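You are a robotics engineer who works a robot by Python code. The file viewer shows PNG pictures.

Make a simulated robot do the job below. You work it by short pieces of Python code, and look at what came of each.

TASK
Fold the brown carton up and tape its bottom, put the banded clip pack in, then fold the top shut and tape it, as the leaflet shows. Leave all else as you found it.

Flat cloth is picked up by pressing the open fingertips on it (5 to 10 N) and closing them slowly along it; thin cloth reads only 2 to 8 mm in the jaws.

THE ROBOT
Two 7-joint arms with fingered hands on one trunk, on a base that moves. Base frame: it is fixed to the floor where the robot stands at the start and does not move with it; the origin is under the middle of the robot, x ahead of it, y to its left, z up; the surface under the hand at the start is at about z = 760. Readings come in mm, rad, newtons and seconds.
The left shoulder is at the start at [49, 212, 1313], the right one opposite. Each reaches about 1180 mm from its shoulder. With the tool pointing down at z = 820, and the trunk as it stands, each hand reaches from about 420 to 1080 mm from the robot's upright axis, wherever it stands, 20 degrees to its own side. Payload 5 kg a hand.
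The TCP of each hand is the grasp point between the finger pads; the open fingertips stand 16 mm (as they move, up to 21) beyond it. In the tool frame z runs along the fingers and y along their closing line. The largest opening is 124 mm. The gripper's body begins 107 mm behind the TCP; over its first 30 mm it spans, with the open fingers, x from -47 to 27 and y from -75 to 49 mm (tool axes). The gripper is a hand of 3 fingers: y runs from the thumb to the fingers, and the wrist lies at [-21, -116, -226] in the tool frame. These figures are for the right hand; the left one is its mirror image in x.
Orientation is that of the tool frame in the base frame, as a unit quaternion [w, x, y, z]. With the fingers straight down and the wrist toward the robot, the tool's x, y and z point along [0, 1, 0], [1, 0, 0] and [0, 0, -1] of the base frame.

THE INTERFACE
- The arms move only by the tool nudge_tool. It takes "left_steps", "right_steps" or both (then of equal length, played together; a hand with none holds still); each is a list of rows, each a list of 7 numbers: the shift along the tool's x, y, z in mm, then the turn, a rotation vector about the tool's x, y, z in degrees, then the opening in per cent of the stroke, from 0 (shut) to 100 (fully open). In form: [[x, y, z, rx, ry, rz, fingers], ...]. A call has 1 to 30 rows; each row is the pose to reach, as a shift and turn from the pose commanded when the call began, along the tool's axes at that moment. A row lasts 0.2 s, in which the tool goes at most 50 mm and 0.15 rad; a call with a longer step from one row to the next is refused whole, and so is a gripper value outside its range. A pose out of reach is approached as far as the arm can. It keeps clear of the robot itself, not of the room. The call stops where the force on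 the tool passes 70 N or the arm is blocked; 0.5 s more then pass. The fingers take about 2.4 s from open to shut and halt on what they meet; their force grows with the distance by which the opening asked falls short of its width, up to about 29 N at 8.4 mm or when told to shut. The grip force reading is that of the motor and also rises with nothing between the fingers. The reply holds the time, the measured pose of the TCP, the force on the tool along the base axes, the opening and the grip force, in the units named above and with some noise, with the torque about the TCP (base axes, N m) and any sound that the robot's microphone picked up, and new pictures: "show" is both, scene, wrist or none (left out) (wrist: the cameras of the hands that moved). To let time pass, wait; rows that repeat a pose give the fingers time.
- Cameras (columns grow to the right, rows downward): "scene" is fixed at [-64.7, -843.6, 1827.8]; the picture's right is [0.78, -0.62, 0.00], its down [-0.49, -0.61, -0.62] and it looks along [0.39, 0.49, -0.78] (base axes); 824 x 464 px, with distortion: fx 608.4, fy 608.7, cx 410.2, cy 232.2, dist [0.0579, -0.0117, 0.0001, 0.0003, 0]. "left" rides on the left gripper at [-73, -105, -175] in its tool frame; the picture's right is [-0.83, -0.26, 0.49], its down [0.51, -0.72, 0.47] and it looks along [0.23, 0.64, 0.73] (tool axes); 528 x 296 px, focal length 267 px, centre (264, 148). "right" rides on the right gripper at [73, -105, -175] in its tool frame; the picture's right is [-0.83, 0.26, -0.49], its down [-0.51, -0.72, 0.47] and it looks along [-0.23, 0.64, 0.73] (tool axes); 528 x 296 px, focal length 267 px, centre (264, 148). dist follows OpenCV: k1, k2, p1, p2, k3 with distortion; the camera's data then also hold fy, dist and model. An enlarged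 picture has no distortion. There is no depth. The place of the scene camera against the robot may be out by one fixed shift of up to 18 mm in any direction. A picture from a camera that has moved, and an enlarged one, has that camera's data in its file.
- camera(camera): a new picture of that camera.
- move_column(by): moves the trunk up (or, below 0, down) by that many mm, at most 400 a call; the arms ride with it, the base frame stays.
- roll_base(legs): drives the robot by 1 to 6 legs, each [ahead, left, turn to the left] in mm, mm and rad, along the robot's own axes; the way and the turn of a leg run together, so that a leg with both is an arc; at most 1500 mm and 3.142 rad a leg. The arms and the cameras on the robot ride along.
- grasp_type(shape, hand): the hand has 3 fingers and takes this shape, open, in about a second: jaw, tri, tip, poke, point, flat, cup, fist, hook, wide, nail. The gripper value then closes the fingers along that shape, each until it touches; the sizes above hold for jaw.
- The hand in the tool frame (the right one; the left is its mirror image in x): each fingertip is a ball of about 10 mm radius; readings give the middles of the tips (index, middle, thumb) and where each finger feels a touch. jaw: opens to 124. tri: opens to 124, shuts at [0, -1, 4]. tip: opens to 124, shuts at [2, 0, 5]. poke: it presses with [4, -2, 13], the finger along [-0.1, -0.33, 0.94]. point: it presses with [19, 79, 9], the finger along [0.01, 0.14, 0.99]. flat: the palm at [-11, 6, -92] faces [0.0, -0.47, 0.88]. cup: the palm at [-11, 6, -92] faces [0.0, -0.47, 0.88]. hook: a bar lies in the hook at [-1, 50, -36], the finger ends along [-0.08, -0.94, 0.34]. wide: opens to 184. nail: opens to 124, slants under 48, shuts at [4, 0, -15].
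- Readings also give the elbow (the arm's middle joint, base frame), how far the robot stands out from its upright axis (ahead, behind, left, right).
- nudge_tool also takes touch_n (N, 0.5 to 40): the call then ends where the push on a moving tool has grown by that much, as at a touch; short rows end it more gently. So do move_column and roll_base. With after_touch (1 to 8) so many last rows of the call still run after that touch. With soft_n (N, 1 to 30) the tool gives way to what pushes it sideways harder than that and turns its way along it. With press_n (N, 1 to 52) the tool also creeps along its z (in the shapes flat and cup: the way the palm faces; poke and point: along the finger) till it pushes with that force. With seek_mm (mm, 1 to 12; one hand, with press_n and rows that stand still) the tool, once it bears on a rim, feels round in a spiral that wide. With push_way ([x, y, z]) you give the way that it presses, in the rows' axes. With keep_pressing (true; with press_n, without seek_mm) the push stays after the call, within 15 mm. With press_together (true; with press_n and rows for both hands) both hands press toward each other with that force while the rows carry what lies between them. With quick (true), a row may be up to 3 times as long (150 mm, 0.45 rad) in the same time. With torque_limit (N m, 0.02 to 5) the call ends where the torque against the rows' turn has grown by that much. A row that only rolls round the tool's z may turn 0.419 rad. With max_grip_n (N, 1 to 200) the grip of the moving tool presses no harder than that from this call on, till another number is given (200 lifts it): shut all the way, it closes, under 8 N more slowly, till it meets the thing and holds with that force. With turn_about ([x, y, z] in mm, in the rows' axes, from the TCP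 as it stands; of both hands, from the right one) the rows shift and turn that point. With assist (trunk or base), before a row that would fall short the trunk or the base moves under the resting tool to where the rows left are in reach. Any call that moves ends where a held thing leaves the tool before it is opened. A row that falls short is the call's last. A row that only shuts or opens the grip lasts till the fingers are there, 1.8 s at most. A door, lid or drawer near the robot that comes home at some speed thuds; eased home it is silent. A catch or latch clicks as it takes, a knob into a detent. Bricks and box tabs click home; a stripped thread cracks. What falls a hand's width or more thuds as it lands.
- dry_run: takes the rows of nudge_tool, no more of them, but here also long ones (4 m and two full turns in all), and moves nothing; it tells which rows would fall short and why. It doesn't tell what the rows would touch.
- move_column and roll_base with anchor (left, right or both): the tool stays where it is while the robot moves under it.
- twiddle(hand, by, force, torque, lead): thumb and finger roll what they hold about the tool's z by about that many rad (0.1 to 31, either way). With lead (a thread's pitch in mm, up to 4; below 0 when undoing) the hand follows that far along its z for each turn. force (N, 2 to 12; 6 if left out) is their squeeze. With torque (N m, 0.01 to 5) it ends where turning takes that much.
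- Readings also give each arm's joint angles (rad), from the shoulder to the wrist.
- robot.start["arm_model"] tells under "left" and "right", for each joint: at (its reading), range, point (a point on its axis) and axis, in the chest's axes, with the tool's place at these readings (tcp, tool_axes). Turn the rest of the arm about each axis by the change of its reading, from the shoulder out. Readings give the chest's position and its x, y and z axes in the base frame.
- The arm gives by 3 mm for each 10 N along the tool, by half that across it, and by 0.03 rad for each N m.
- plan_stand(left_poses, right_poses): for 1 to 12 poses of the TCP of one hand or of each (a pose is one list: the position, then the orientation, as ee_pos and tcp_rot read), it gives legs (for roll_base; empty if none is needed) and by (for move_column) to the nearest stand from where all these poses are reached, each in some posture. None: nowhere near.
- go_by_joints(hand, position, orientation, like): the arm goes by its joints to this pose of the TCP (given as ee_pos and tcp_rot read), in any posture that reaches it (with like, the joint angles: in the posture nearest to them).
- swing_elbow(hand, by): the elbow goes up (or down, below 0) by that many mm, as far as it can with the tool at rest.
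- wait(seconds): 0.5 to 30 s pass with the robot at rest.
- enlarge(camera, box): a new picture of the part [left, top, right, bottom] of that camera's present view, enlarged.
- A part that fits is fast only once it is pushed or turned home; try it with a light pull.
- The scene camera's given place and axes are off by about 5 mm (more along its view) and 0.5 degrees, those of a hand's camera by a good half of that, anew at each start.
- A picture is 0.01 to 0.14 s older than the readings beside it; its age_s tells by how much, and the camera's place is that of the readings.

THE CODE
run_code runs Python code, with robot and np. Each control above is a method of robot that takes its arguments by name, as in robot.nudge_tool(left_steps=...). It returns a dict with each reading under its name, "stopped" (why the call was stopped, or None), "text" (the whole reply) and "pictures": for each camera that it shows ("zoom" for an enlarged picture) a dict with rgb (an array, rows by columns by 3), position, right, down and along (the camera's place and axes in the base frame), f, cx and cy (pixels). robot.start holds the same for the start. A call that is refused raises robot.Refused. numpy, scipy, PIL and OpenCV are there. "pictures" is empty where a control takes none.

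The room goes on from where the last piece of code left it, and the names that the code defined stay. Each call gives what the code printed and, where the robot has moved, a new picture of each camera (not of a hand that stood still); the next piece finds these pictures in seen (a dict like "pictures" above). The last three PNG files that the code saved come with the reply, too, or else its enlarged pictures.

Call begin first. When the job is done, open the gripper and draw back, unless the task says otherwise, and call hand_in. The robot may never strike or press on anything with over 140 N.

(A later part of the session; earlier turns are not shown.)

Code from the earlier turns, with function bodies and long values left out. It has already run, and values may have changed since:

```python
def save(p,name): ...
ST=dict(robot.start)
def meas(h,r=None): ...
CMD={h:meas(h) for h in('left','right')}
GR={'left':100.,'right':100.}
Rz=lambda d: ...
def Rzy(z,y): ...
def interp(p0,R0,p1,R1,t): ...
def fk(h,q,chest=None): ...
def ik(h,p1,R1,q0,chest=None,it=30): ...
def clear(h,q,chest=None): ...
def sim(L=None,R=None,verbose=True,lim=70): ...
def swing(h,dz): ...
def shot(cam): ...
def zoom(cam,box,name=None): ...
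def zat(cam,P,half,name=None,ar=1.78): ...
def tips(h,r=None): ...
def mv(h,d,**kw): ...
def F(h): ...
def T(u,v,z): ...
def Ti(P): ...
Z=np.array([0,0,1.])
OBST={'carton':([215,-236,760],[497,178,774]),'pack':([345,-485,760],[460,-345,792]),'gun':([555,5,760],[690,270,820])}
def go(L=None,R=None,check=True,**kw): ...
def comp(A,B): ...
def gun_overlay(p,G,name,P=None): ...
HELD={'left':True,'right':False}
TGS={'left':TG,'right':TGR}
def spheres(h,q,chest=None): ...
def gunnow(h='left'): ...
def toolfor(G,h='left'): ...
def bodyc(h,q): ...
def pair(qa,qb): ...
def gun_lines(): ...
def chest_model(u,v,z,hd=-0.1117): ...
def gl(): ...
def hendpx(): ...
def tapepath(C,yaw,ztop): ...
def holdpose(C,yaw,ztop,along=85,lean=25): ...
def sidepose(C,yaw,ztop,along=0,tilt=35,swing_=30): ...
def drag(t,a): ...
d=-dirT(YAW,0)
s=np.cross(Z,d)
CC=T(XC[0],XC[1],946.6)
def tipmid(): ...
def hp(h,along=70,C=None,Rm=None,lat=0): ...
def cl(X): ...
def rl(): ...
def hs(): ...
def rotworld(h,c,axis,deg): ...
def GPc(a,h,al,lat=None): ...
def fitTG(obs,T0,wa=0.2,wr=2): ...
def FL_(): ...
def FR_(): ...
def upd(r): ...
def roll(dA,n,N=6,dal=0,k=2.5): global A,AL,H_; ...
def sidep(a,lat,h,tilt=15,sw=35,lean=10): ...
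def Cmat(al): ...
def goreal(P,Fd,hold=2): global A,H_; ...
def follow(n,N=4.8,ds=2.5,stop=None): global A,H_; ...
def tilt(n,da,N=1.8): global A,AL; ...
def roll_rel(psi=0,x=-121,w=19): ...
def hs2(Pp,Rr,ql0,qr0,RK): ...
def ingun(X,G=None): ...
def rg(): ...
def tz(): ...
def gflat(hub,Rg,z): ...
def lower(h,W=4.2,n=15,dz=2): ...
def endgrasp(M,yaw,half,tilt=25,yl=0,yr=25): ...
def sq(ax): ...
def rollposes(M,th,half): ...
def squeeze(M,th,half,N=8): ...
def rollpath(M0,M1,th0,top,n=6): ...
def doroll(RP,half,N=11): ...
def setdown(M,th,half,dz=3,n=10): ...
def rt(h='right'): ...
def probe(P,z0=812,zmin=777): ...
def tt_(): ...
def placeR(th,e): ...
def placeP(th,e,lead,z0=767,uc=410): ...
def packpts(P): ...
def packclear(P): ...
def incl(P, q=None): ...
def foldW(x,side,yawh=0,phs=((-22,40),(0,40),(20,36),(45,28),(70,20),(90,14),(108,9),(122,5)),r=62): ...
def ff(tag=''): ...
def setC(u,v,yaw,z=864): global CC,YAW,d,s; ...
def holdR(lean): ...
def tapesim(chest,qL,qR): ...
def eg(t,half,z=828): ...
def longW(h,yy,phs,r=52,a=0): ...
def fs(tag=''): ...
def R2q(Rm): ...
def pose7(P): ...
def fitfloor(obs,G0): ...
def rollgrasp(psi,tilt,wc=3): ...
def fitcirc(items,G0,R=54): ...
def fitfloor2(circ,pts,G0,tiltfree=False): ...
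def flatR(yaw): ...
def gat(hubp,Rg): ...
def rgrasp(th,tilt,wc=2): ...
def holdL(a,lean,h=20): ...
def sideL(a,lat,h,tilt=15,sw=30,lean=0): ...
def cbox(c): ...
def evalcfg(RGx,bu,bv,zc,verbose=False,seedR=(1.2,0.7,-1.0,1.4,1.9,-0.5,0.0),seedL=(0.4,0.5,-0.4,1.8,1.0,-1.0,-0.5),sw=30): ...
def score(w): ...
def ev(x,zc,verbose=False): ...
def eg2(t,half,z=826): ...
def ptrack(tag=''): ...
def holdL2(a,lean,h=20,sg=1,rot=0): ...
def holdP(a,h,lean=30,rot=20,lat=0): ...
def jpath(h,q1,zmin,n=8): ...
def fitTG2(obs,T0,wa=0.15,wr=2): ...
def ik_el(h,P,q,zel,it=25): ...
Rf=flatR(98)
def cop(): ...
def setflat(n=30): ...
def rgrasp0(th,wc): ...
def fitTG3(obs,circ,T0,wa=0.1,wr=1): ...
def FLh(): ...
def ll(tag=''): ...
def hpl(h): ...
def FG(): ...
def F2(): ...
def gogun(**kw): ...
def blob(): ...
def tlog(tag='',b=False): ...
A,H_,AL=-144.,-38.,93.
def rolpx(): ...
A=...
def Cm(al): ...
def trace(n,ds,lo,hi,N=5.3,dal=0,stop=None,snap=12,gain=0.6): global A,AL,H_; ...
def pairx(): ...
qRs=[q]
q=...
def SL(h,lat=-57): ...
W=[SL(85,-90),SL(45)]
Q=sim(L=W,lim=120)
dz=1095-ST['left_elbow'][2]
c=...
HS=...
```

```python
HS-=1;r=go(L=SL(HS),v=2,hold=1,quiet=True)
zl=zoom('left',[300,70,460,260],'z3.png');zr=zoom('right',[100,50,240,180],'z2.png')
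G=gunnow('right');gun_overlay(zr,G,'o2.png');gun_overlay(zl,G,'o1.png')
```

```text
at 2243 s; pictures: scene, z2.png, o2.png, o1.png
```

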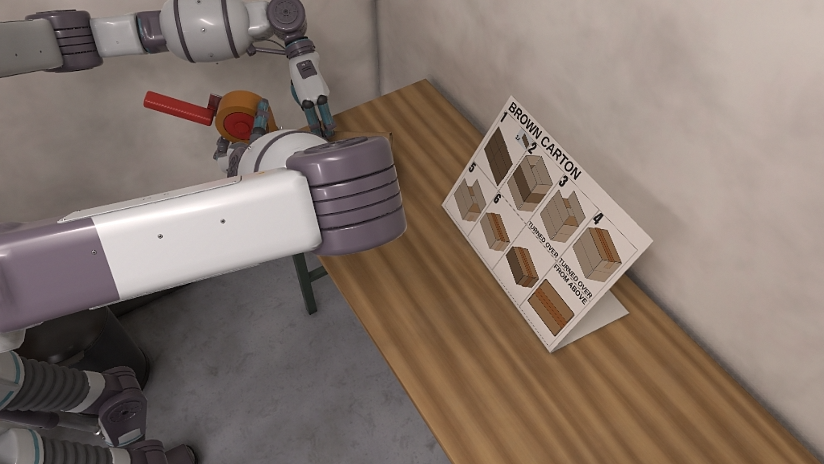

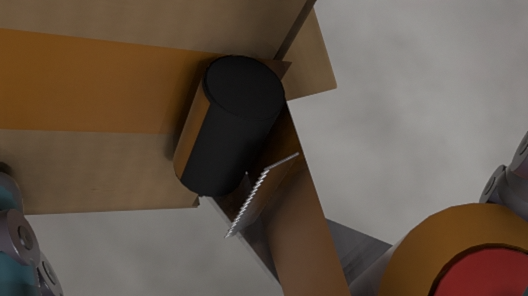

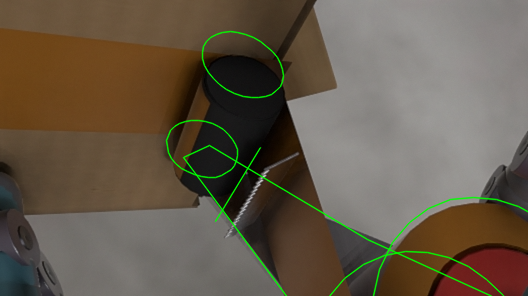

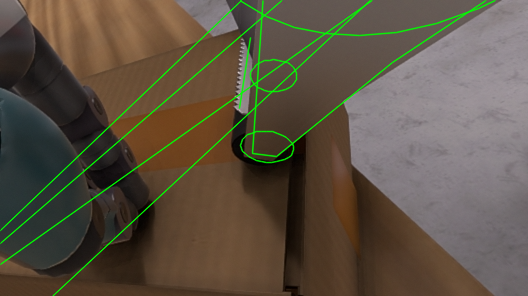

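```python
trace.ph=0;Htop=H_
ok=trace(2,0.5,0,0,N=5.6,gain=1.0)
if ok: ok=trace(24,2.2,0,90,N=5.4,gain=0.7,snap=10,stop=lambda:(trace.ph==90 and H_<Htop-22))
print(pairx(),ST['right_joint angles'],ST['right_touch'])
```

```text
(np.float64(106.3), np.float64(0.9), 37, 0) rol [106.9  -0.6   2.2] al 36.1 FG [1.1 0.3 5.6] FL [ 0.4 -2.9 12.6] T [-0.05 -0.01  0.43] 28.7  
(np.float64(106.8), np.float64(1.0), 37, 0) rol [106.9  -0.4   1.9] al 36.0 FG [0.3 0.4 6. ] FL [ 0.5 -3.  12.7] T [ 0.03 -0.07  0.45] 29.6  
(np.float64(109.0), np.float64(1.3), 37, 0) rol [107.2  -0.3   2.8] al 35.8 FG [-0.6  0.1  4.7] FL [ 1.1 -3.2 12.3] T [-0.01 -0.03  0.41] 29.9  
(np.float64(111.2), np.float64(0.9), 37, 0) rol [110.   -0.4   0.1] al 35.8 FG [ 0.2 -0.4  5. ] FL [ 0.8 -2.8 12.6] T [-0.06 -0.02  0.48] 28.7  
(np.float64(113.4), np.float64(0.6), 37, 0) rol [111.4   0.2   0.8] al 35.8 FG [-0.6 -0.   5.9] FL [ 0.2 -3.2 12.6] T [-0.02 -0.05  0.46] 29.0  
(np.float64(115.6), np.float64(0.9), 37, 0) rol [113.6  -1.7   1.9] al 35.9 FG [0.2 0.4 4.6] FL [ 0.7 -2.8 12.2] T [-0.04 -0.03  0.43] 29.1  
(np.float64(117.8), np.float64(0.5), 37, 0) rol [116.   -1.7   2.2] al 36.0 FG [-0.3  0.5  6. ] FL [ 0.3 -2.8 12.4] T [-0.04 -0.02  0.51] 28.9  
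(np.float64(120.0), np.float64(0.8), 37, 0) rol [120.2  -1.3   1.7] al 36.2 FG [ 1.4 -0.1  5.2] FL [ 0.6 -3.2 12.7] T [-0.05 -0.06  0.32] 28.8  
(np.float64(122.1), np.float64(0.2), 37, 15) rol [122.7  -0.7  -0.2] al 36.5 FG [ 2.7 -0.4  4. ] FL [ 0.1 -3.1 12. ] T [-0.01 -0.03  0.09] 29.3  
(np.float64(123.8), np.float64(-1.2), 37, 35) rol [123.7  -1.   -1. ] al 36.5 FG [1.3 0.2 2.7] FL [ 1.1 -3.  12.3] T [-0.02 -0.01  0.11] 29.0  
(np.float64(125.5), np.float64(-2.9), 37, 25) rol [127.7  -1.4  -3. ] al 36.5 FG [ 1.5 -0.9  2.4] FL [ 0.9 -2.6 12.5] T [-0.04  0.02  0.15] 29.1  
(np.float64(126.9), np.float64(-4.7), 37, 32) rol [127.3  -1.6  -5.4] al 36.5 FG [ 2.1 -0.7  4.2] FL [-0.2 -2.9 11.9] T [-0.05 -0.01  0.17] 29.1  
(np.float64(128.8), np.float64(-5.9), 37, 27) rol [129.2  -0.5  -6.6] al 36.5 FG [ 2.1 -0.   3.9] FL [ 0.4 -3.1 12.1] T [-0.06 -0.03  0.17] 29.1  
(np.float64(130.6), np.float64(-7.3), 37, 28) rol [131.8  -0.1  -7.5] al 36.7 FG [ 3.2 -0.4  2.6] FL [ 0.4 -3.2 12.7] T [-0.   -0.03 -0.12] 28.7 rip 
(np.float64(131.7), np.float64(-9.2), 37, 51) rol [132.6  -0.6  -8.7] al 36.6 FG [ 1.9 -0.3  1.2] FL [ 1.1 -2.6 12.6] T [-0.05 -0.06 -0.06] 28.6  
(np.float64(132.2), np.float64(-11.4), 37, 57) rol [133.3  -1.3 -11.4] al 36.8 FG [ 2.  -0.3  0.7] FL [ 1.1 -2.3 12.5] T [-0.   -0.03 -0.1 ] 28.9  
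(np.float64(132.1), np.float64(-13.8), 37, 70) rol [132.6  -1.3 -13.4] al 36.8 FG [ 1.9 -0.6  0.6] FL [ 1.6 -2.7 13.1] T [-0.01 -0.02 -0.07] 29.5  
(np.float64(131.8), np.float64(-16.2), 37, 73) rol [133.4  -1.7 -16.5] al 36.8 FG [ 2.5  0.2 -0.2] FL [ 0.6 -2.8 12.7] T [-0.05  0.02 -0.16] 28.8  
(np.float64(130.6), np.float64(-18.4), 37, 90) rol [133.6  -1.3 -18.1] al 37.0 FG [3.6 0.1 0.3] FL [ 0.6 -2.4 12.1] T [-0.   -0.03 -0.26] 28.5  
(np.float64(129.8), np.float64(-20.6), 37, 90) rol [132.2  -1.1 -19.8] al 37.1 FG [ 4.6 -0.2  0.1] FL [ 0.5 -2.4 12.1] T [ 0.   -0.01 -0.31] 29.1  
(73, 'tip', 'roller') [1.923, 0.267, -2.288, 1.967, -1.047, -0.347, 0.143] [[7.2, 52.0, 6.3], [-15.1, 53.5, 5.8], [0.7, -50.1, -14.3]]
at 2257 s; pictures: scene, right
```

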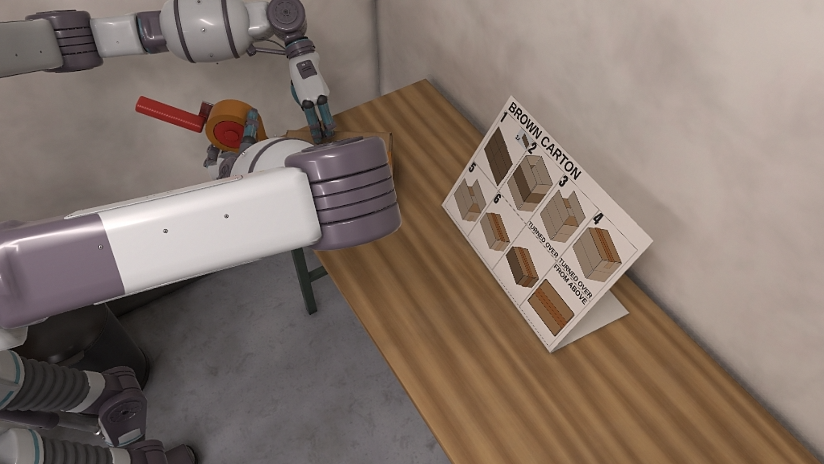

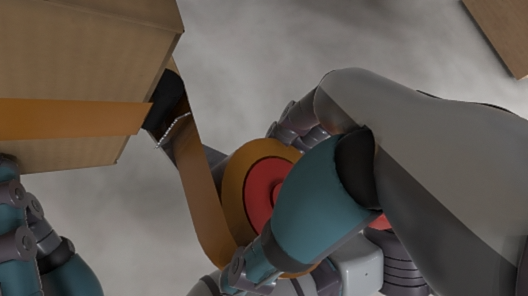

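```python
trace.ph=90
ok=trace(1,0.5,90,90,N=5.6,gain=0.9)
if ok: ok=trace(18,3,90,90,N=5.6,gain=0.6,stop=lambda:H_<-68)
print(pairx(),ST['right_joint angles'],ST['right_touch'])
zl=zoom('left',[330,90,500,280],'z3.png');gun_overlay(zl,gunnow('right'),'o1.png')
```

```text
(np.float64(129.2), np.float64(-21.1), 37, 90) rol [132.2  -1.2 -19.8] al 37.1 FG [ 4.6 -0.3  0.2] FL [ 0.1 -2.2 12. ] T [ 0.03  0.   -0.3 ] 29.3  
(np.float64(128.8), np.float64(-24.1), 37, 90) rol [132.5  -2.  -26.2] al 37.1 FG [4.6 0.2 0.4] FL [-0.2 -2.4 12.2] T [ 0.02 -0.03 -0.36] 29.3  
(np.float64(128.5), np.float64(-27.1), 37, 90) rol [132.2  -2.8 -29. ] al 37.1 FG [5.2 0.5 0.5] FL [ 0.1 -2.2 12.2] T [-0.06 -0.04 -0.34] 28.9 rip 
(np.float64(128.3), np.float64(-30.1), 37, 90) rol [132.1  -2.2 -31.3] al 37.1 FG [ 5.2 -0.   0.6] FL [-0.3 -2.2 12. ] T [-0.03 -0.01 -0.4 ] 29.0  
(np.float64(128.2), np.float64(-33.1), 37, 90) rol [131.2  -1.1 -34.3] al 37.1 FG [ 5.2 -0.1  0.4] FL [-0.2 -2.1 12. ] T [-0.09 -0.03 -0.42] 29.1  
(np.float64(128.0), np.float64(-36.1), 37, 90) rol [132.5  -1.5 -36.3] al 37.0 FG [4.9 0.2 0.5] FL [ 0.2 -2.3 12.4] T [-0.06 -0.01 -0.35] 28.7  
(np.float64(127.8), np.float64(-39.1), 37, 90) rol [132.   -0.6 -41.1] al 37.1 FG [ 4.5 -0.1  0.2] FL [-0.4 -1.9 12.8] T [-0.09 -0.05 -0.34] 29.0  
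(np.float64(127.4), np.float64(-42.1), 37, 90) rol [131.7  -0.7 -43. ] al 37.4 FG [6.  0.2 0.5] FL [-1.3 -2.  11.5] T [-0.04  0.   -0.43] 28.9  
(np.float64(127.5), np.float64(-45.1), 37, 90) rol [131.3  -1.6 -46.3] al 37.4 FG [5.4 0.2 0.4] FL [-0.6 -1.7 11.4] T [-0.06  0.02 -0.44] 29.0 rip 
(np.float64(127.5), np.float64(-48.1), 37, 90) rol [130.   -1.5 -49.5] al 37.3 FG [ 5.5 -0.3  0.3] FL [-0.6 -1.9 12.2] T [-0.06  0.02 -0.47] 29.0  
(np.float64(127.4), np.float64(-51.1), 37, 90) rol [131.2  -0.8 -52.2] al 37.3 FG [5.6 0.1 0.4] FL [-0.9 -1.7 11.6] T [-0.09 -0.01 -0.46] 28.7  
(np.float64(127.4), np.float64(-54.1), 37, 90) rol [130.5  -0.5 -56.3] al 37.3 FG [ 4.7 -0.   0.6] FL [-0.4 -1.7 11.7] T [-0.06  0.   -0.4 ] 28.8  
(np.float64(127.1), np.float64(-57.1), 37, 90) rol [130.8  -1.1 -57.6] al 37.4 FG [ 5.5 -0.1  0.9] FL [-1.5 -2.2 12.3] T [-0.07 -0.05 -0.38] 29.1  
(np.float64(127.1), np.float64(-60.1), 37, 90) rol [130.9  -1.2 -61.6] al 37.4 FG [5.8 0.1 0.7] FL [-1.  -1.6 11.7] T [-0.04  0.03 -0.41] 28.8 snap, rip 
(np.float64(127.2), np.float64(-63.1), 37, 90) rol [130.9  -0.2 -63. ] al 37.3 FG [ 5.6 -0.1  0.3] FL [-1.2 -1.6 12.3] T [-0.07 -0.   -0.4 ] 28.8  
(np.float64(127.2), np.float64(-66.1), 37, 90) rol [131.5  -1.  -66.8] al 37.4 FG [5.7 0.3 0.3] FL [-0.5 -1.8 11.2] T [-0.09  0.   -0.4 ] 29.4  
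(np.float64(127.2), np.float64(-69.1), 37, 90) rol [130.1  -1.8 -71.4] al 37.4 FG [ 5.5 -0.3  0.1] FL [-0.9 -1.3 11.9] T [-0.06  0.04 -0.46] 28.8 rip 
(79, 'tip', 'gplate') [1.808, 0.286, -2.258, 1.894, -1.138, -0.311, 0.143] [[7.3, 52.3, 6.6], [-13.8, 54.2, 5.6], [-0.4, -50.3, -13.2]]
at 2269 s; pictures: scene, right, z3.png, o1.png
```

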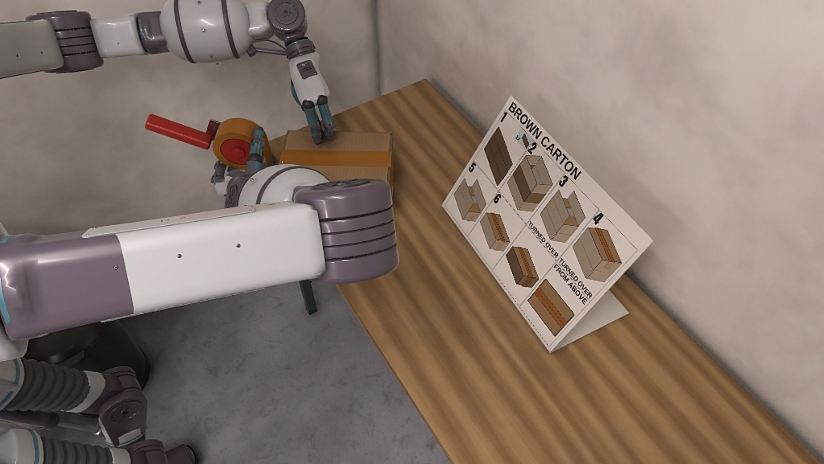

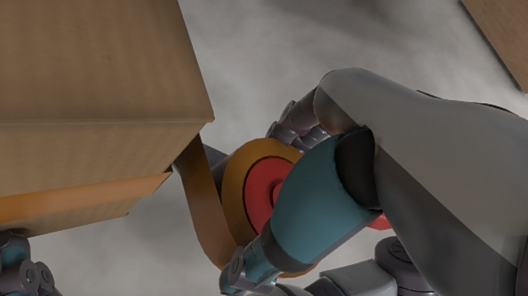

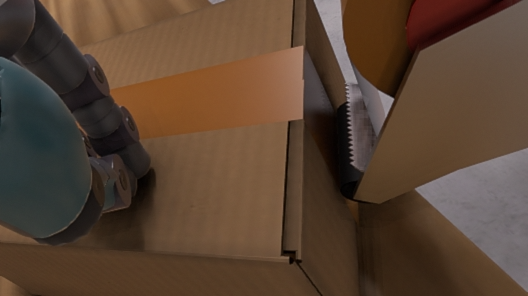

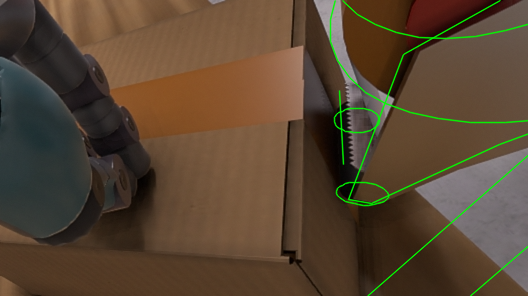

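```python
def tiltcut(n,da,N=2.3):
    global A,AL
    for i in range(n):
        f=F2();A+=float(np.clip((f[0]-N)*0.55,-1.0,2));AL+=da
        r=gogun();tlog((round(A,1),round(H_,1),round(AL,1)))
        if 'snap' in str(ST.get('heard')): return True
        if np.linalg.norm(F2())>8 or r['stopped']: return False
    return False
cut=tiltcut(3,0)
if not cut: cut=tiltcut(13,2)
print(cut,ST['right_joint angles'],pairx())
zl=zoom('left',[330,90,500,280],'z3.png')
```

```text
(np.float64(128.9), np.float64(-69.1), 36.7) rol [131.9  -0.5 -69.9] al 37.1 FG [ 3.6 -0.   0.1] FL [-0.4 -1.3 11.4] T [-0.08  0.02 -0.28] 29.7  
(np.float64(129.7), np.float64(-69.1), 36.7) rol [131.4  -1.7 -70.3] al 37.1 FG [3.8 0.1 0.3] FL [-0.5 -1.5 12. ] T [-0.06 -0.01 -0.24] 29.4 rip 
(np.float64(130.5), np.float64(-69.1), 36.7) rol [131.2  -2.5 -68.6] al 36.8 FG [ 2.7  0.1 -0.1] FL [-0.5 -1.1 12.1] T [-0.08  0.   -0.13] 29.1  
(np.float64(130.7), np.float64(-69.1), 38.7) rol [132.4  -1.4 -70.1] al 39.0 FG [3.8 0.5 0.1] FL [-0.5 -2.  11.3] T [-0.11 -0.04 -0.24] 28.9  
(np.float64(131.5), np.float64(-69.1), 40.7) rol [132.9  -0.  -69.3] al 40.6 FG [2.2 0.2 0.4] FL [-0.6 -2.  11.5] T [-0.04 -0.02 -0.07] 29.0  
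(np.float64(131.4), np.float64(-69.1), 42.7) rol [131.9  -1.6 -70. ] al 42.5 FG [ 1.2  0.1 -0.5] FL [-0.1 -1.8 11.6] T [-0.06 -0.02 -0.06] 28.9  
(np.float64(130.8), np.float64(-69.1), 44.7) rol [132.4  -1.  -68.7] al 44.7 FG [2.6 0.3 0.5] FL [-0.3 -1.7 11.6] T [-0.07 -0.01 -0.1 ] 29.2  
(np.float64(131.0), np.float64(-69.1), 46.7) rol [133.5  -1.6 -68.6] al 46.8 FG [1.5 0.  0.2] FL [-0.1 -1.9 12.2] T [-0.03 -0.03 -0.1 ] 29.4  
(np.float64(130.5), np.float64(-69.1), 48.7) rol [132.3  -0.6 -69.4] al 48.9 FG [ 2.5  0.2 -0.1] FL [-0.2 -1.4 12.1] T [-0.09 -0.03 -0.2 ] 29.1  
(np.float64(130.6), np.float64(-69.1), 50.7) rol [133.1  -0.3 -69.3] al 51.0 FG [ 3.3 -0.3 -0.2] FL [-0.3 -1.7 11.1] T [-0.03 -0.02 -0.2 ] 29.1  
(np.float64(131.2), np.float64(-69.1), 52.7) rol [133.5  -0.3 -69.1] al 53.0 FG [ 2.2  0.  -0. ] FL [ 0.2 -1.5 12.4] T [-0.06 -0.03 -0.16] 29.3  
(np.float64(131.1), np.float64(-69.1), 54.7) rol [132.8  -1.4 -68. ] al 54.7 FG [ 2.6  0.5 -0. ] FL [ 0.1 -2.1 11.4] T [ 0.02 -0.04 -0.25] 28.8  
(np.float64(131.3), np.float64(-69.1), 56.7) rol [134.7  -0.4 -70.1] al 57.0 FG [ 3.5 -0.1  0.3] FL [-0.2 -1.5 11.7] T [-0.04 -0.04 -0.2 ] 29.0  
(np.float64(131.9), np.float64(-69.1), 58.7) rol [133.3   0.  -68.9] al 58.7 FG [ 3.2 -0.3 -0.3] FL [ 0.4 -1.3 11.3] T [ 0.02 -0.01 -0.28] 28.6  
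(np.float64(132.4), np.float64(-69.1), 60.7) rol [134.9  -0.4 -68.1] al 61.2 FG [ 4.  -0.1 -0.8] FL [-0.1 -1.7 11.7] T [ 0.02 -0.04 -0.26] 29.1 snap 
True [1.819, 0.321, -2.3, 1.772, -1.932, -0.545, 1.248] (48, 'fj', 'tip')
at 2282 s; pictures: scene, right, z3.png
```

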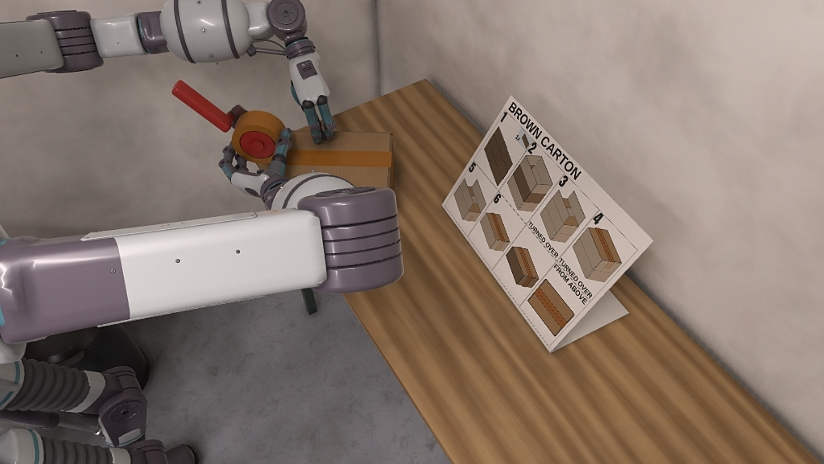

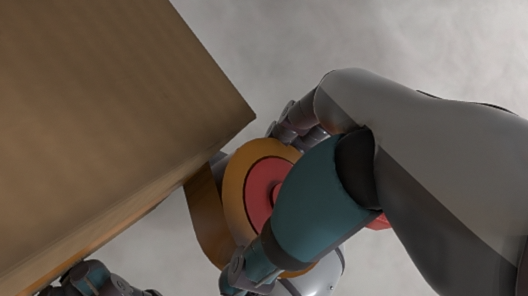

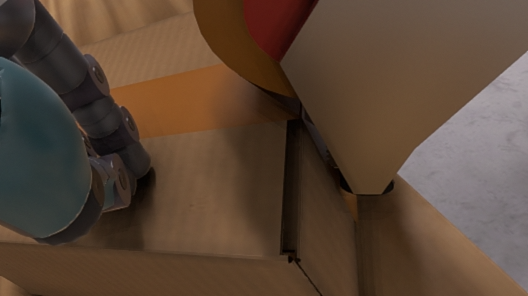

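```python
A+=10;r=gogun(v=4,hold=1);tlog()
A+=30;H_+=10;r=gogun(v=6,hold=2);tlog()
zl=zoom('left',[330,90,520,296],'z3.png');zr=zoom('right',[60,40,260,200],'z2.png')
```

```text
rol [143.1  -1.  -70.2] al 60.7 FG [ 0.  -0.6 -0.3] FL [ 0.1 -2.4 10.7] T [-0.04 -0.07  0.06] 28.8  
 rol [172.7   0.6 -59.3] al 60.5 FG [ 0.1 -0.   0.3] FL [ 0.6 -1.8 11.6] T [-0.05 -0.01  0.1 ] 28.4
at 2285 s; pictures: scene, right, z3.png, z2.png
```

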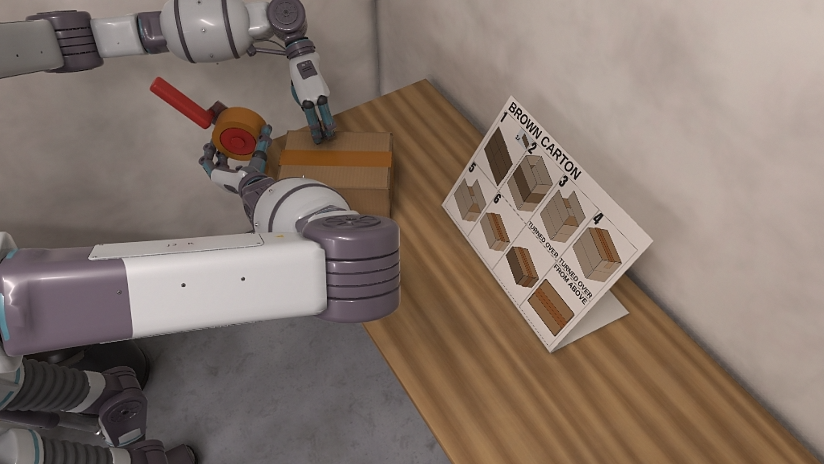

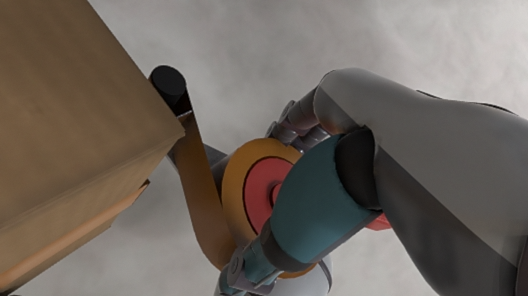

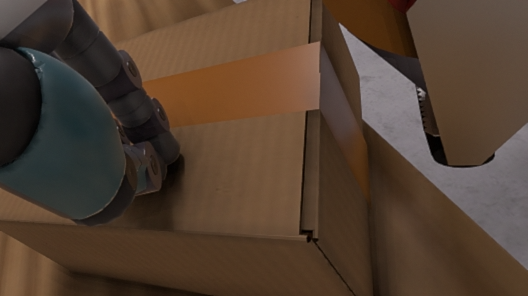

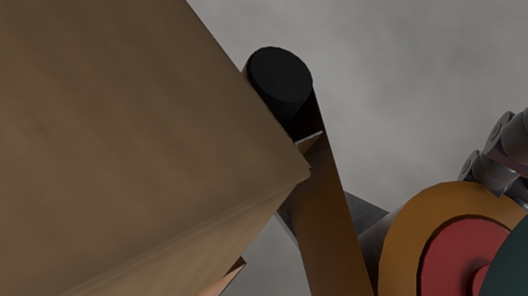

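```python
r=go(L=[SL(HS+6),SL(40)],v=3,hold=1,quiet=True);print(FLh().round(1),ST.get('heard'))
r=go(L=sideL(30,-160,110,18,28),v=15,hold=1,quiet=True);print(Ti(ST['left_elbow']).round(),clear('left',ST['left_joint angles'])['wallL'])
W=[toolfor(GPc(172,45,65,15),'right'),toolfor(GPc(60,60,75,60),'right'),toolfor(GPc(-20,55,82,130),'right'),toolfor(GPc(-60,20,85,230),'right')]
Q=sim(R=W,lim=120);print(min(pair(ST['left_joint angles'],q) for q in Q['right']))
for q in Q['right'][::3]: print(q.round(2))
print(ST['right_touch'])
```

```text
[-0.8 -0.3 -0.1] None
[  59.  419. 1129.] (np.float64(97.35673116708506), 'fore')
right rows 21 err 0.0 q [ 2.03  0.78 -2.52  1.68 -2.44 -1.17  2.05] elbow [  37. -646. 1335.] {'table': (49, 'roller', 0)}
(107, 'elbow', 'handle')
[ 1.76  0.38 -2.16  1.88 -1.9  -0.38  1.16]
[ 1.85  0.43 -2.14  1.97 -1.87 -0.37  1.23]
[ 1.97  0.47 -2.24  1.96 -1.98 -0.52  1.46]
[ 2.05  0.5  -2.35  1.88 -2.11 -0.71  1.68]
[ 2.08  0.55 -2.44  1.81 -2.19 -0.88  1.84]
[ 2.09  0.61 -2.5   1.73 -2.26 -1.03  1.96]
[ 2.06  0.71 -2.52  1.71 -2.37 -1.11  2.01]
[[7.5, 51.8, 8.3], [-13.6, 55.0, 6.3], [0.2, -49.6, -12.6]]
at 2290 s; pictures: scene, left
```

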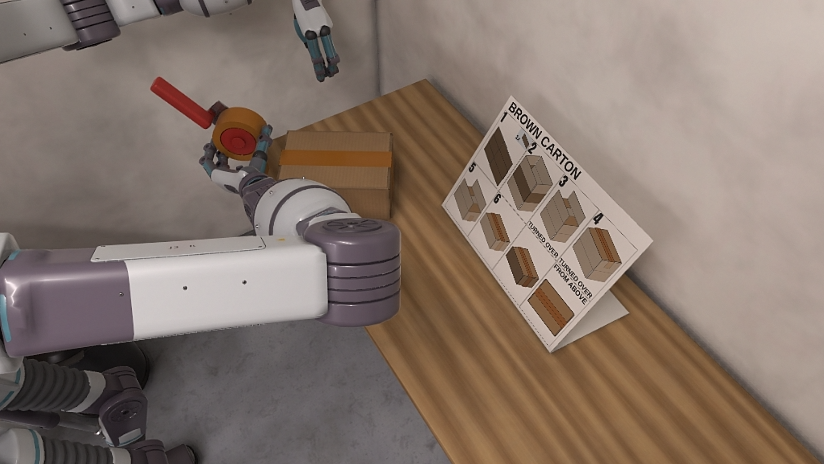

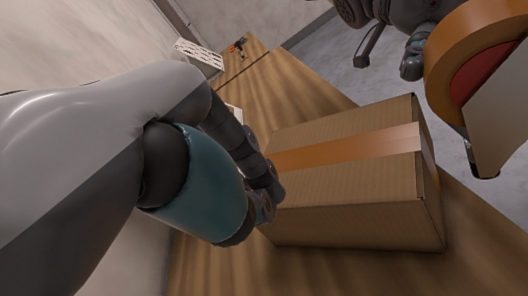

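```python
r=go(R=W[:2],v=10,w=0.05,hold=1,quiet=True);print(ST['right_joint angles'],ST['right_touch'],Ti(ST['right_elbow']).round())
zs=zoom('scene',[445,165,545,265],'z1.png');zs2=zoom('scene',[490,200,630,340],'z0.png')
```

```text
[2.002, 0.553, -2.299, 1.845, -2.229, -0.719, 1.799] [[8.4, 51.7, 6.3], [-13.8, 54.1, 6.6], [0.1, -49.1, -13.1]] [ 173. -546. 1338.]
at 2296 s; pictures: scene, right, z1.png, z0.png
```

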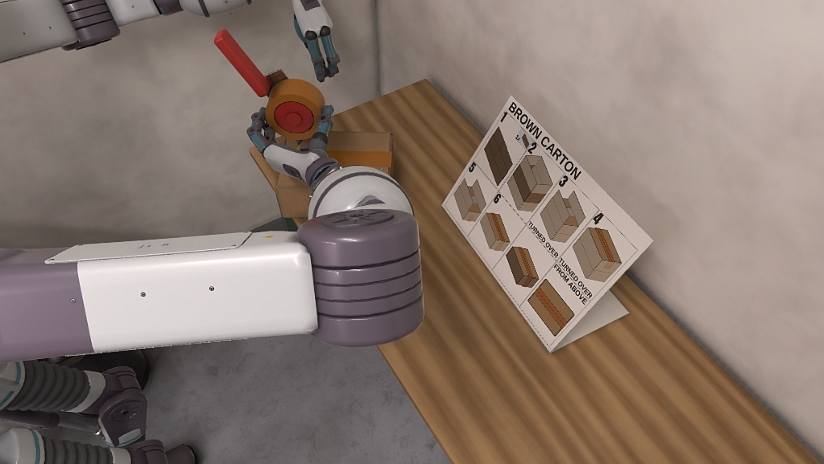

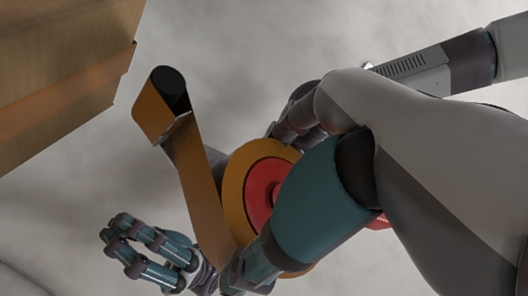

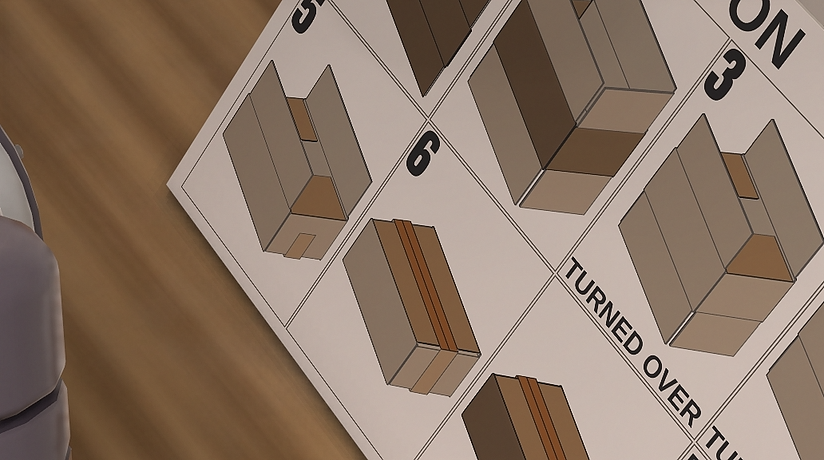

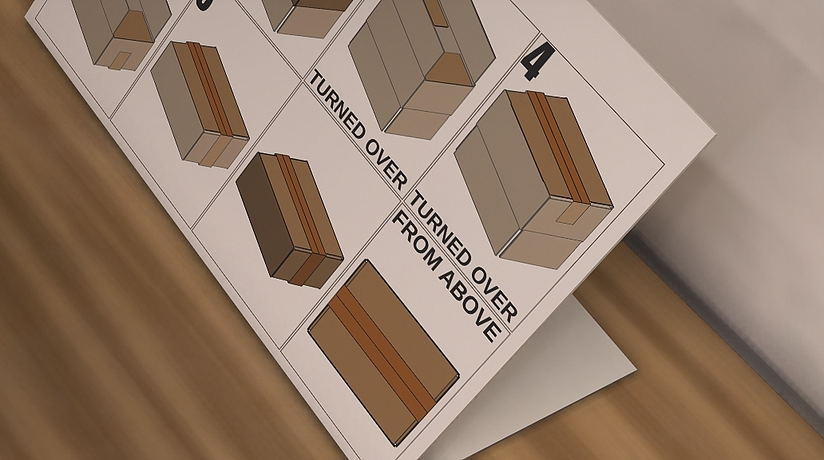

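```python
OBST['carton']=([256,-80,760],[550,192,870])
Pn=toolfor(GPc(-60,75,85,120),'right')
qn,er=ik_el('right',Pn,np.array([1.1,0.55,-1.0,1.6,-0.7,0.85,0.05]),1060);print(qn.round(2),er)
q0=np.array(ST['right_joint angles']);Qp=[];N_=12
for t in np.linspace(0,1,N_+1)[1:]:
    q=q0+(qn-q0)*t;P=interp(*fk('right',q0)[:2],*Pn,t);qi,er=ik('right',*P,q,it=60)
    p_,Rm,pts,_=fk('right',q);c=clear('right',q);Qp.append(q);G=comp((p_,Rm),TGS['right'])
    print(q.round(2),cl(G[0]),Ti(G[1][:,0]).round(2),round(pts[3][2]),{k:(round(x[0]),x[1]) for k,x in c.items() if x[0]<100},pair(ST['left_joint angles'],q)[0],'|',qi.round(2))
```

```text
[ 1.09  0.73 -0.95  1.62 -0.5   0.95 -0.07] 0.00379265874074067
[ 1.93  0.57 -2.19  1.83 -2.08 -0.58  1.64] [22.5 23.1 58.3] [ 0.24 -0.18 -0.95] 1310 {'carton': (34, 'roller')} 86 | [ 2.01  0.56 -2.31  1.83 -2.24 -0.75  1.83]
[ 1.85  0.58 -2.07  1.81 -1.94 -0.44  1.49] [-12.8   4.5  52.2] [ 0.22 -0.25 -0.94] 1282 {'carton': (28, 'roller')} 70 | [ 2.01  0.57 -2.32  1.81 -2.26 -0.78  1.86]
[ 1.77  0.6  -1.96  1.79 -1.8  -0.3   1.33] [-42.6  -0.7  41.2] [ 0.18 -0.31 -0.93] 1254 {'carton': (17, 'roller')} 70 | [ 2.    0.59 -2.31  1.8  -2.3  -0.79  1.91]
[ 1.7   0.61 -1.85  1.77 -1.65 -0.16  1.18] [-64.6   4.2  27.1] [ 0.12 -0.38 -0.92] 1227 {'carton': (2, 'roller')} 53 | [ 1.88  0.68 -2.12  1.78 -2.53 -0.73  2.09]
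[ 1.62  0.63 -1.74  1.75 -1.51 -0.02  1.02] [-77.6  15.6  12.6] [ 0.06 -0.42 -0.9 ] 1201 {'table': (97, 'roller'), 'carton': (-13, 'roller')} 44 | [ 1.58  0.8  -1.69  2.09 -1.51 -0.02  0.98]
[ 1.54  0.64 -1.63  1.73 -1.36  0.12  0.87] [-82.3  30.6   0.4] [ 0.01 -0.46 -0.89] 1177 {'table': (84, 'roller'), 'carton': (-18, 'roller')} 35 | [ 0.95  0.62 -0.81  1.74 -0.82  0.89  0.08]
[ 1.47  0.65 -1.51  1.71 -1.22  0.25  0.71] [-80.3  46.6  -7.1] [-0.03 -0.47 -0.88] 1154 {'table': (75, 'roller'), 'carton': (-18, 'roller')} 39 | [ 1.02  0.67 -0.91  1.72 -0.69  0.86  0.  ]
[ 1.39  0.67 -1.4   1.69 -1.08  0.39  0.56] [-74.   62.2  -7.9] [-0.05 -0.45 -0.89] 1132 {'table': (74, 'roller'), 'carton': (-18, 'roller')} 55 | [ 1.04  0.69 -0.93  1.7  -0.63  0.87 -0.02]
[ 1.32  0.68 -1.29  1.67 -0.93  0.53  0.4 ] [-66.1  76.7  -0.7] [-0.04 -0.4  -0.91] 1111 {'table': (81, 'roller'), 'carton': (-18, 'roller')} 85 | [ 1.06  0.7  -0.94  1.68 -0.59  0.89 -0.04]
[ 1.24  0.7  -1.18  1.65 -0.79  0.67  0.24] [-59.5  90.2  15.3] [-0.02 -0.32 -0.95] 1092 {'table': (98, 'roller'), 'carton': (-12, 'roller')} 131 | [ 1.07  0.71 -0.95  1.66 -0.56  0.91 -0.05]
[ 1.16  0.71 -1.07  1.64 -0.64  0.81  0.09] [-56.7 104.   40.6] [ 0.02 -0.2  -0.98] 1075 {'carton': (15, 'roller')} 170 | [ 1.08  0.72 -0.95  1.64 -0.53  0.93 -0.06]
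[ 1.09  0.73 -0.95  1.62 -0.5   0.95 -0.07] [-60. 120.  75.] [ 0.07 -0.05 -1.  ] 1060 {'carton': (51, 'roller')} 200 | [ 1.09  0.73 -0.95  1.62 -0.5   0.95 -0.07]
at 2296 s; pictures: none, as the robot has not moved
```

```python
Pf=toolfor(gat(T(400,-390,940),Rf),'right')
qf,er=ik_el('right',Pf,np.array([0.67,0.6,-0.4,1.95,0.46,-1.4,0.4]),1080);print(qf.round(2),er)
def lifted(q0,q1,n,zmin,bump=None):
    out=[]
    for t in np.linspace(0,1,n+1)[1:]:
        q=q0+(q1-q0)*t+(0 if bump is None else np.sin(np.pi*t)*np.array(bump));p_,Rm,_,_=fk('right',q)
        low=min(c[2]-r_ for nme,c,r_ in spheres('right',q) if nme not in('upper','elbow'))
        if low<zmin and t<1: q,er=ik('right',p_+Z*(zmin-low),Rm,q)
        p_,Rm,pts,_=fk('right',q);c=clear('right',q);out.append(q)
        print(q.round(2),Ti(p_).round(),round(pts[3][2]),round(bodyc('right',q)),{k:(round(x[0]),x[1]) for k,x in c.items() if x[0]<90},pair(ST['left_joint angles'],q)[0])
    return out
Qp=lifted(q0,qf,14,905)
```

```text
[ 0.95  0.9  -0.7   2.01  0.6  -1.39  0.71] 0.009623246237163891
[ 1.93  0.58 -2.18  1.86 -2.03 -0.77  1.72] [ 351.   39. 1088.] 1310 325 {'carton': (85, 'roller')} 97
[ 1.85  0.6  -2.07  1.87 -1.82 -0.81  1.64] [ 382.   34. 1128.] 1283 319 {} 91
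[ 1.78  0.63 -1.96  1.88 -1.62 -0.86  1.57] [ 418.   13. 1159.] 1256 313 {} 65
[ 1.7   0.65 -1.84  1.89 -1.42 -0.91  1.49] [ 454.  -20. 1177.] 1231 309 {} 74
[ 1.63  0.68 -1.73  1.9  -1.22 -0.96  1.41] [ 488.  -63. 1181.] 1208 304 {} 111
[ 1.55  0.7  -1.61  1.92 -1.01 -1.    1.33] [ 516. -112. 1172.] 1186 301 {} 156
[ 1.48  0.73 -1.5   1.93 -0.81 -1.05  1.25] [ 536. -164. 1151.] 1165 298 {} 204
[ 1.4   0.75 -1.38  1.94 -0.61 -1.1   1.18] [ 545. -214. 1122.] 1147 296 {} 251
[ 1.33  0.78 -1.27  1.95 -0.41 -1.15  1.1 ] [ 542. -259. 1087.] 1130 295 {} 295
[ 1.25  0.8  -1.16  1.96 -0.2  -1.2   1.02] [ 529. -299. 1050.] 1116 294 {} 333
[ 1.17  0.83 -1.04  1.97 -0.   -1.24  0.94] [ 506. -331. 1014.] 1103 295 {} 366
[ 1.1   0.85 -0.93  1.99  0.2  -1.29  0.86] [ 476. -356.  984.] 1093 296 {} 392
[ 1.04  0.88 -0.81  2.01  0.42 -1.35  0.78] [ 439. -374.  971.] 1089 300 {} 410
[ 0.95  0.9  -0.7   2.01  0.6  -1.39  0.71] [ 398. -386.  947.] 1080 303 {} 427
at 2296 s; pictures: none, as the robot has not moved
```

```python
for q in Qp:
    P=fk('right',q);r=go(R=P[:2],v=14,w=0.07,quiet=True)
    if r['stopped']: break
    dz=P[2][3][2]-ST['right_elbow'][2]
    if abs(dz)>20: c=CMD['right'];upd(robot.swing_elbow(hand='right',by=float(dz)));CMD['right']=c
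    qa=np.array(ST['right_joint angles']);print(qa.round(2),round(dz),ST['right_grip_force'],ST['right_touch'][2] if ST.get('right_touch') else None)
    if np.abs(qa-q).max()>0.8 or ST['right_grip_force']<24: break
M=meas('right');zr=zoom('right',[110,50,350,296],'z2.png');zs=zat('scene',gunnow('right')[0]+gunnow('right')[1]@[-150,20,0],85,'z1.png');gun_overlay(zs,gunnow('right'),'o0.png')
```

```text
[ 1.9   0.59 -2.15  1.85 -2.06 -0.75  1.74] 14 29.5 [0.2, -49.6, -13.0]
[ 1.8   0.62 -2.    1.87 -1.87 -0.77  1.66] 16 29.2 [-1.1, -49.5, -13.7]
[ 1.77  0.63 -1.94  1.88 -1.63 -0.85  1.56] 22 29.0 [1.2, -50.8, -13.0]
[ 1.7   0.65 -1.85  1.89 -1.42 -0.92  1.49] -3 28.6 [1.1, -50.6, -12.7]
[ 1.66  0.67 -1.78  1.9  -1.21 -0.99  1.43] -10 28.9 [-0.3, -50.7, -12.9]
[ 1.59  0.7  -1.66  1.91 -1.02 -1.04  1.36] -22 29.0 [0.1, -49.7, -12.9]
[ 1.47  0.73 -1.49  1.93 -0.82 -1.06  1.25] -28 29.4 [0.3, -51.2, -12.1]
[ 1.45  0.76 -1.45  1.94 -0.61 -1.13  1.21] -13 28.9 [0.0, -50.8, -12.6]
[ 1.35  0.78 -1.3   1.95 -0.41 -1.16  1.12] -34 29.3 [-0.1, -50.8, -11.7]
[ 1.24  0.8  -1.15  1.97 -0.21 -1.19  1.02] -25 29.6 [-0.1, -51.2, -11.3]
[ 1.22  0.85 -1.12  1.98 -0.01 -1.24  1.  ] -18 29.2 [-1.6, -50.7, -11.3]
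[ 1.09  0.85 -0.92  1.99  0.19 -1.29  0.87] -39 28.4 [0.3, -51.3, -9.4]
[ 1.08  0.91 -0.87  2.01  0.42 -1.33  0.83] -16 29.0 [-1.1, -51.8, -9.9]
[ 0.97  0.92 -0.73  2.02  0.61 -1.37  0.73] -34 29.1 [-1.7, -50.8, -9.8]
at 2321 s; pictures: scene, right, z2.png, z1.png, o0.png
```

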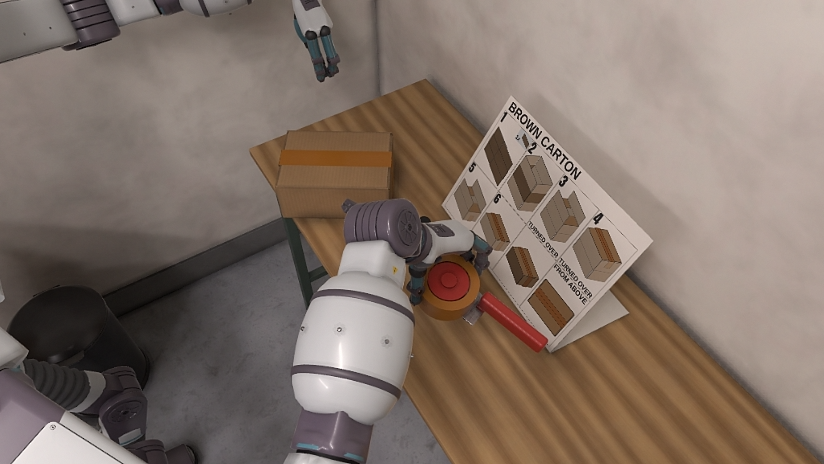

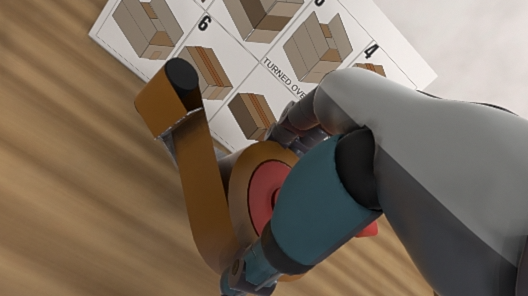

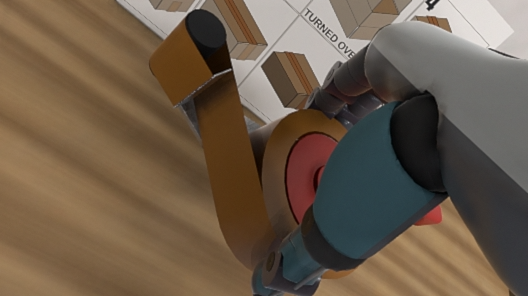

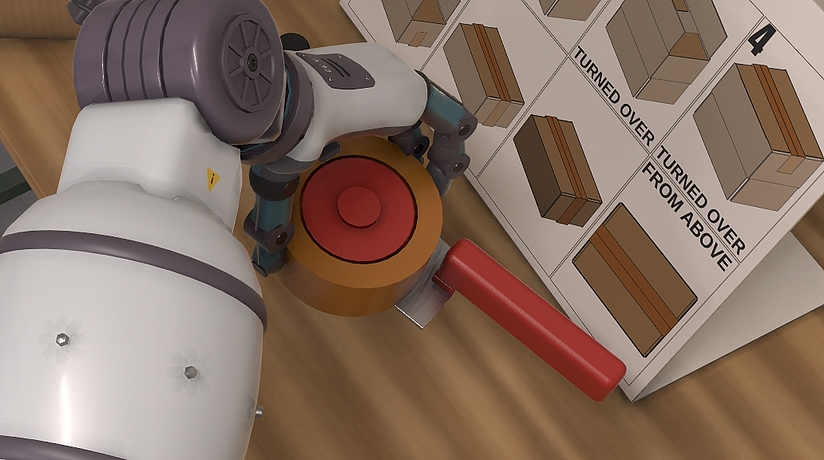

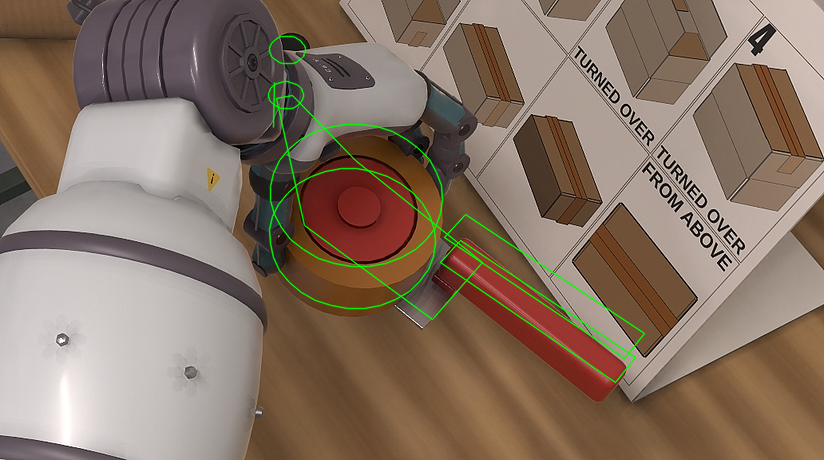

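```python
Tn=fitTG3([(M,zr,'rol',205,28),(M,zr,'teeth',213,77),(M,zr,'teethb',175,105),(M,zs,'face',358,209),(M,zs,'hend',611,385),(M,zs,'prear',421,328)],[(M,zr,*x) for x in((262,172),(272,135),(305,110),(268,215))],TGS['right'])
TGS['right']=Tn;G=gunnow('right');print(ingun(tips('right'),G).tolist())
r=go(R=[toolfor(gat(T(400,-390,880),Rf),'right'),toolfor(gat(T(400,-390,812),Rf),'right')],v=14,w=0.05,hold=2,quiet=True);print(ST['right_touch'],F('right').round(1))
ok=setflat(40)
if ok:
    Gp=gunnow('right');GR['right']=56.
    for g in (60,68,76): r=go(R=(None,None,g),hold=3,quiet=True)
    HELD['right']=False;print(ST.get('heard'),ST.get('right_touch'))
    r=mv('right',Z*50,v=8,quiet=True);r=mv('right',Z*110,v=20,hold=2,quiet=True)
```

```text
roller shift [-2.8  8.  24.1] hub [-2.6  5.  -5.7] rot [ -3.1 -13.6   1.4] res [3.1 0.7 4.6 1.9 0.5 5.4] [ 1.2  1.3  0.3 -0.3]
[[-109.1, -19.0, -0.1], [-132.8, -19.2, 6.5], [-103.5, 98.7, 6.9]]
[[7.5, 50.9, 6.3], [-14.2, 52.6, 6.4], [-0.8, -50.8, -9.0]] [ 0.5  0.5 -4.5]
0 N -0.3 cop  hub z 810.8
1 N 0.4 cop  hub z 808.9
2 N 0.4 cop  hub z 808.7
3 N -0.4 cop  hub z 807.0
4 N 0.2 cop  hub z 805.0
5 N 0.4 cop  hub z 804.5
6 N 0.2 cop  hub z 803.2
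7 N 0.4 cop  hub z 801.9
8 N 0.5 cop  hub z 799.6
9 N 0.3 cop  hub z 799.2
10 N -0.5 cop  hub z 796.5
11 N -0.0 cop  hub z 794.5
12 N 0.9 cop  hub z 792.7
13 N 0.8 cop  hub z 793.4
14 N 3.4 cop [-92.1 -25.9] hub z 792.2
15 N 3.7 cop [-109.7   -0.3] hub z 791.8
None None
at 2347 s; pictures: scene, right
```

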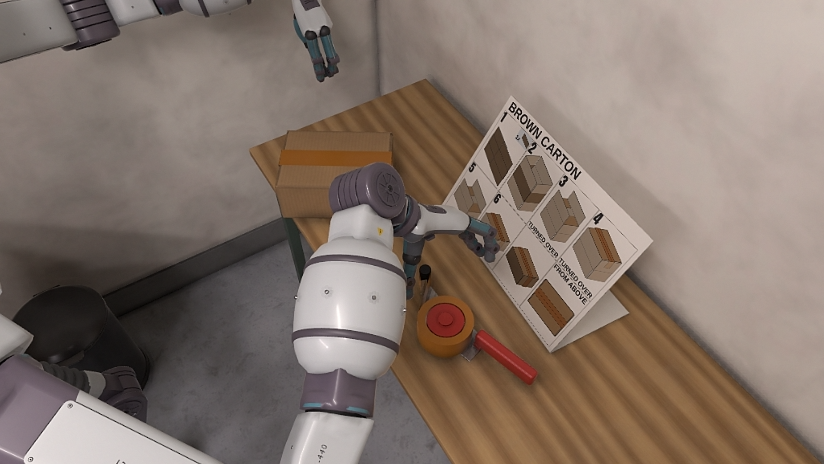

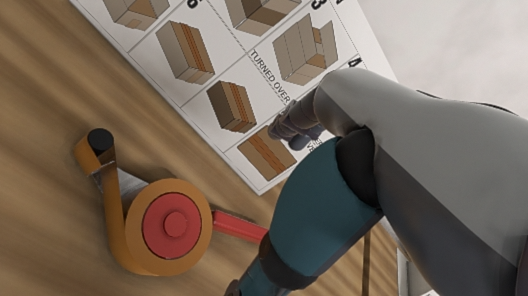

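```python
t=np.radians(42);Rv=Rz(25)@Rzy(-Z*np.cos(t)-d*np.sin(t),s)
Pv=(CC+d*175-s*70+Z*45,Rv,0)
W=[(CC+d*130-s*130+Z*110,interp(*CMD['left'],*Pv[:2],.5)[1]),Pv]
c=CMD['left'];swing('left',-60);CMD['left']=c
Q=sim(L=W,lim=120)
r=go(L=W,v=20,w=0.08,hold=2,quiet=True);print(clear('left',ST['left_joint angles'])['wallL'])
zl=zat('left',CC+d*121-Z*40,85,'z3.png')
```

```text
left elbow [106.8, 365.4, 1073.7] [1.157, 0.63, -0.408, 1.127, 1.726, -1.742, -1.407] None
left rows 9 err 0.0 q [ 0.25  0.88  0.02  2.06  1.48 -1.05 -1.69] elbow [-184.  498. 1008.] {'wallL': (42, 'elbow', 7), 'carton': (21, 'tip', 8)}
(np.float64(52.30899070952097), 'elbow')
at 2351 s; pictures: scene, left, z3.png
```

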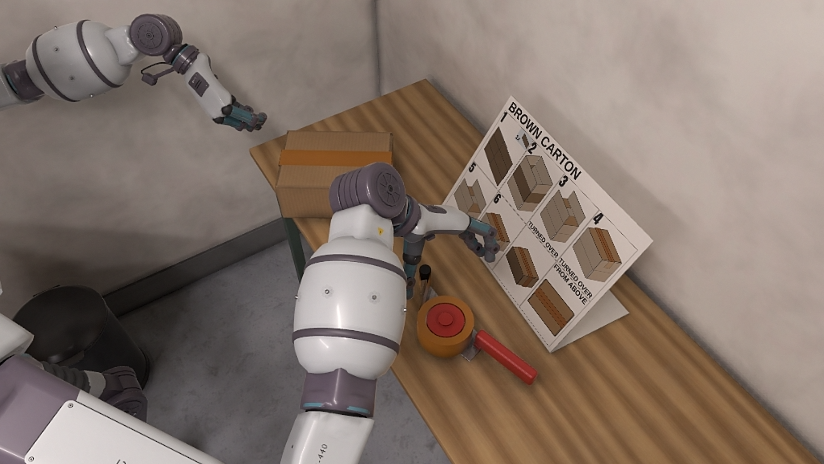

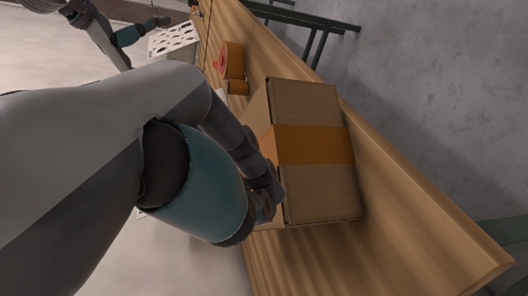

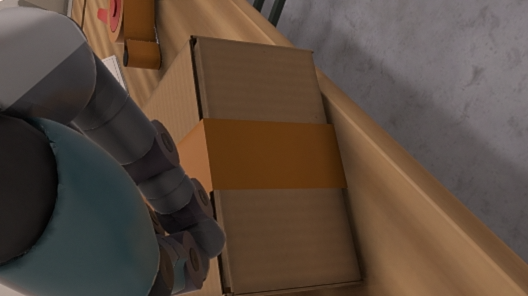

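```python
import inspect
p=robot.camera(camera='scene')
print(p['text'])
```

```text
taken
at 2351 s; pictures: none, as the robot has not moved
```

```python
sc=shot('scene');save(sc,'a.png')
zat('scene',T(640,-330,890),70,'b.png')
zat('scene',CC,50,'c.png')
```

```text
at 2351 s; pictures: a.png, b.png, c.png
```

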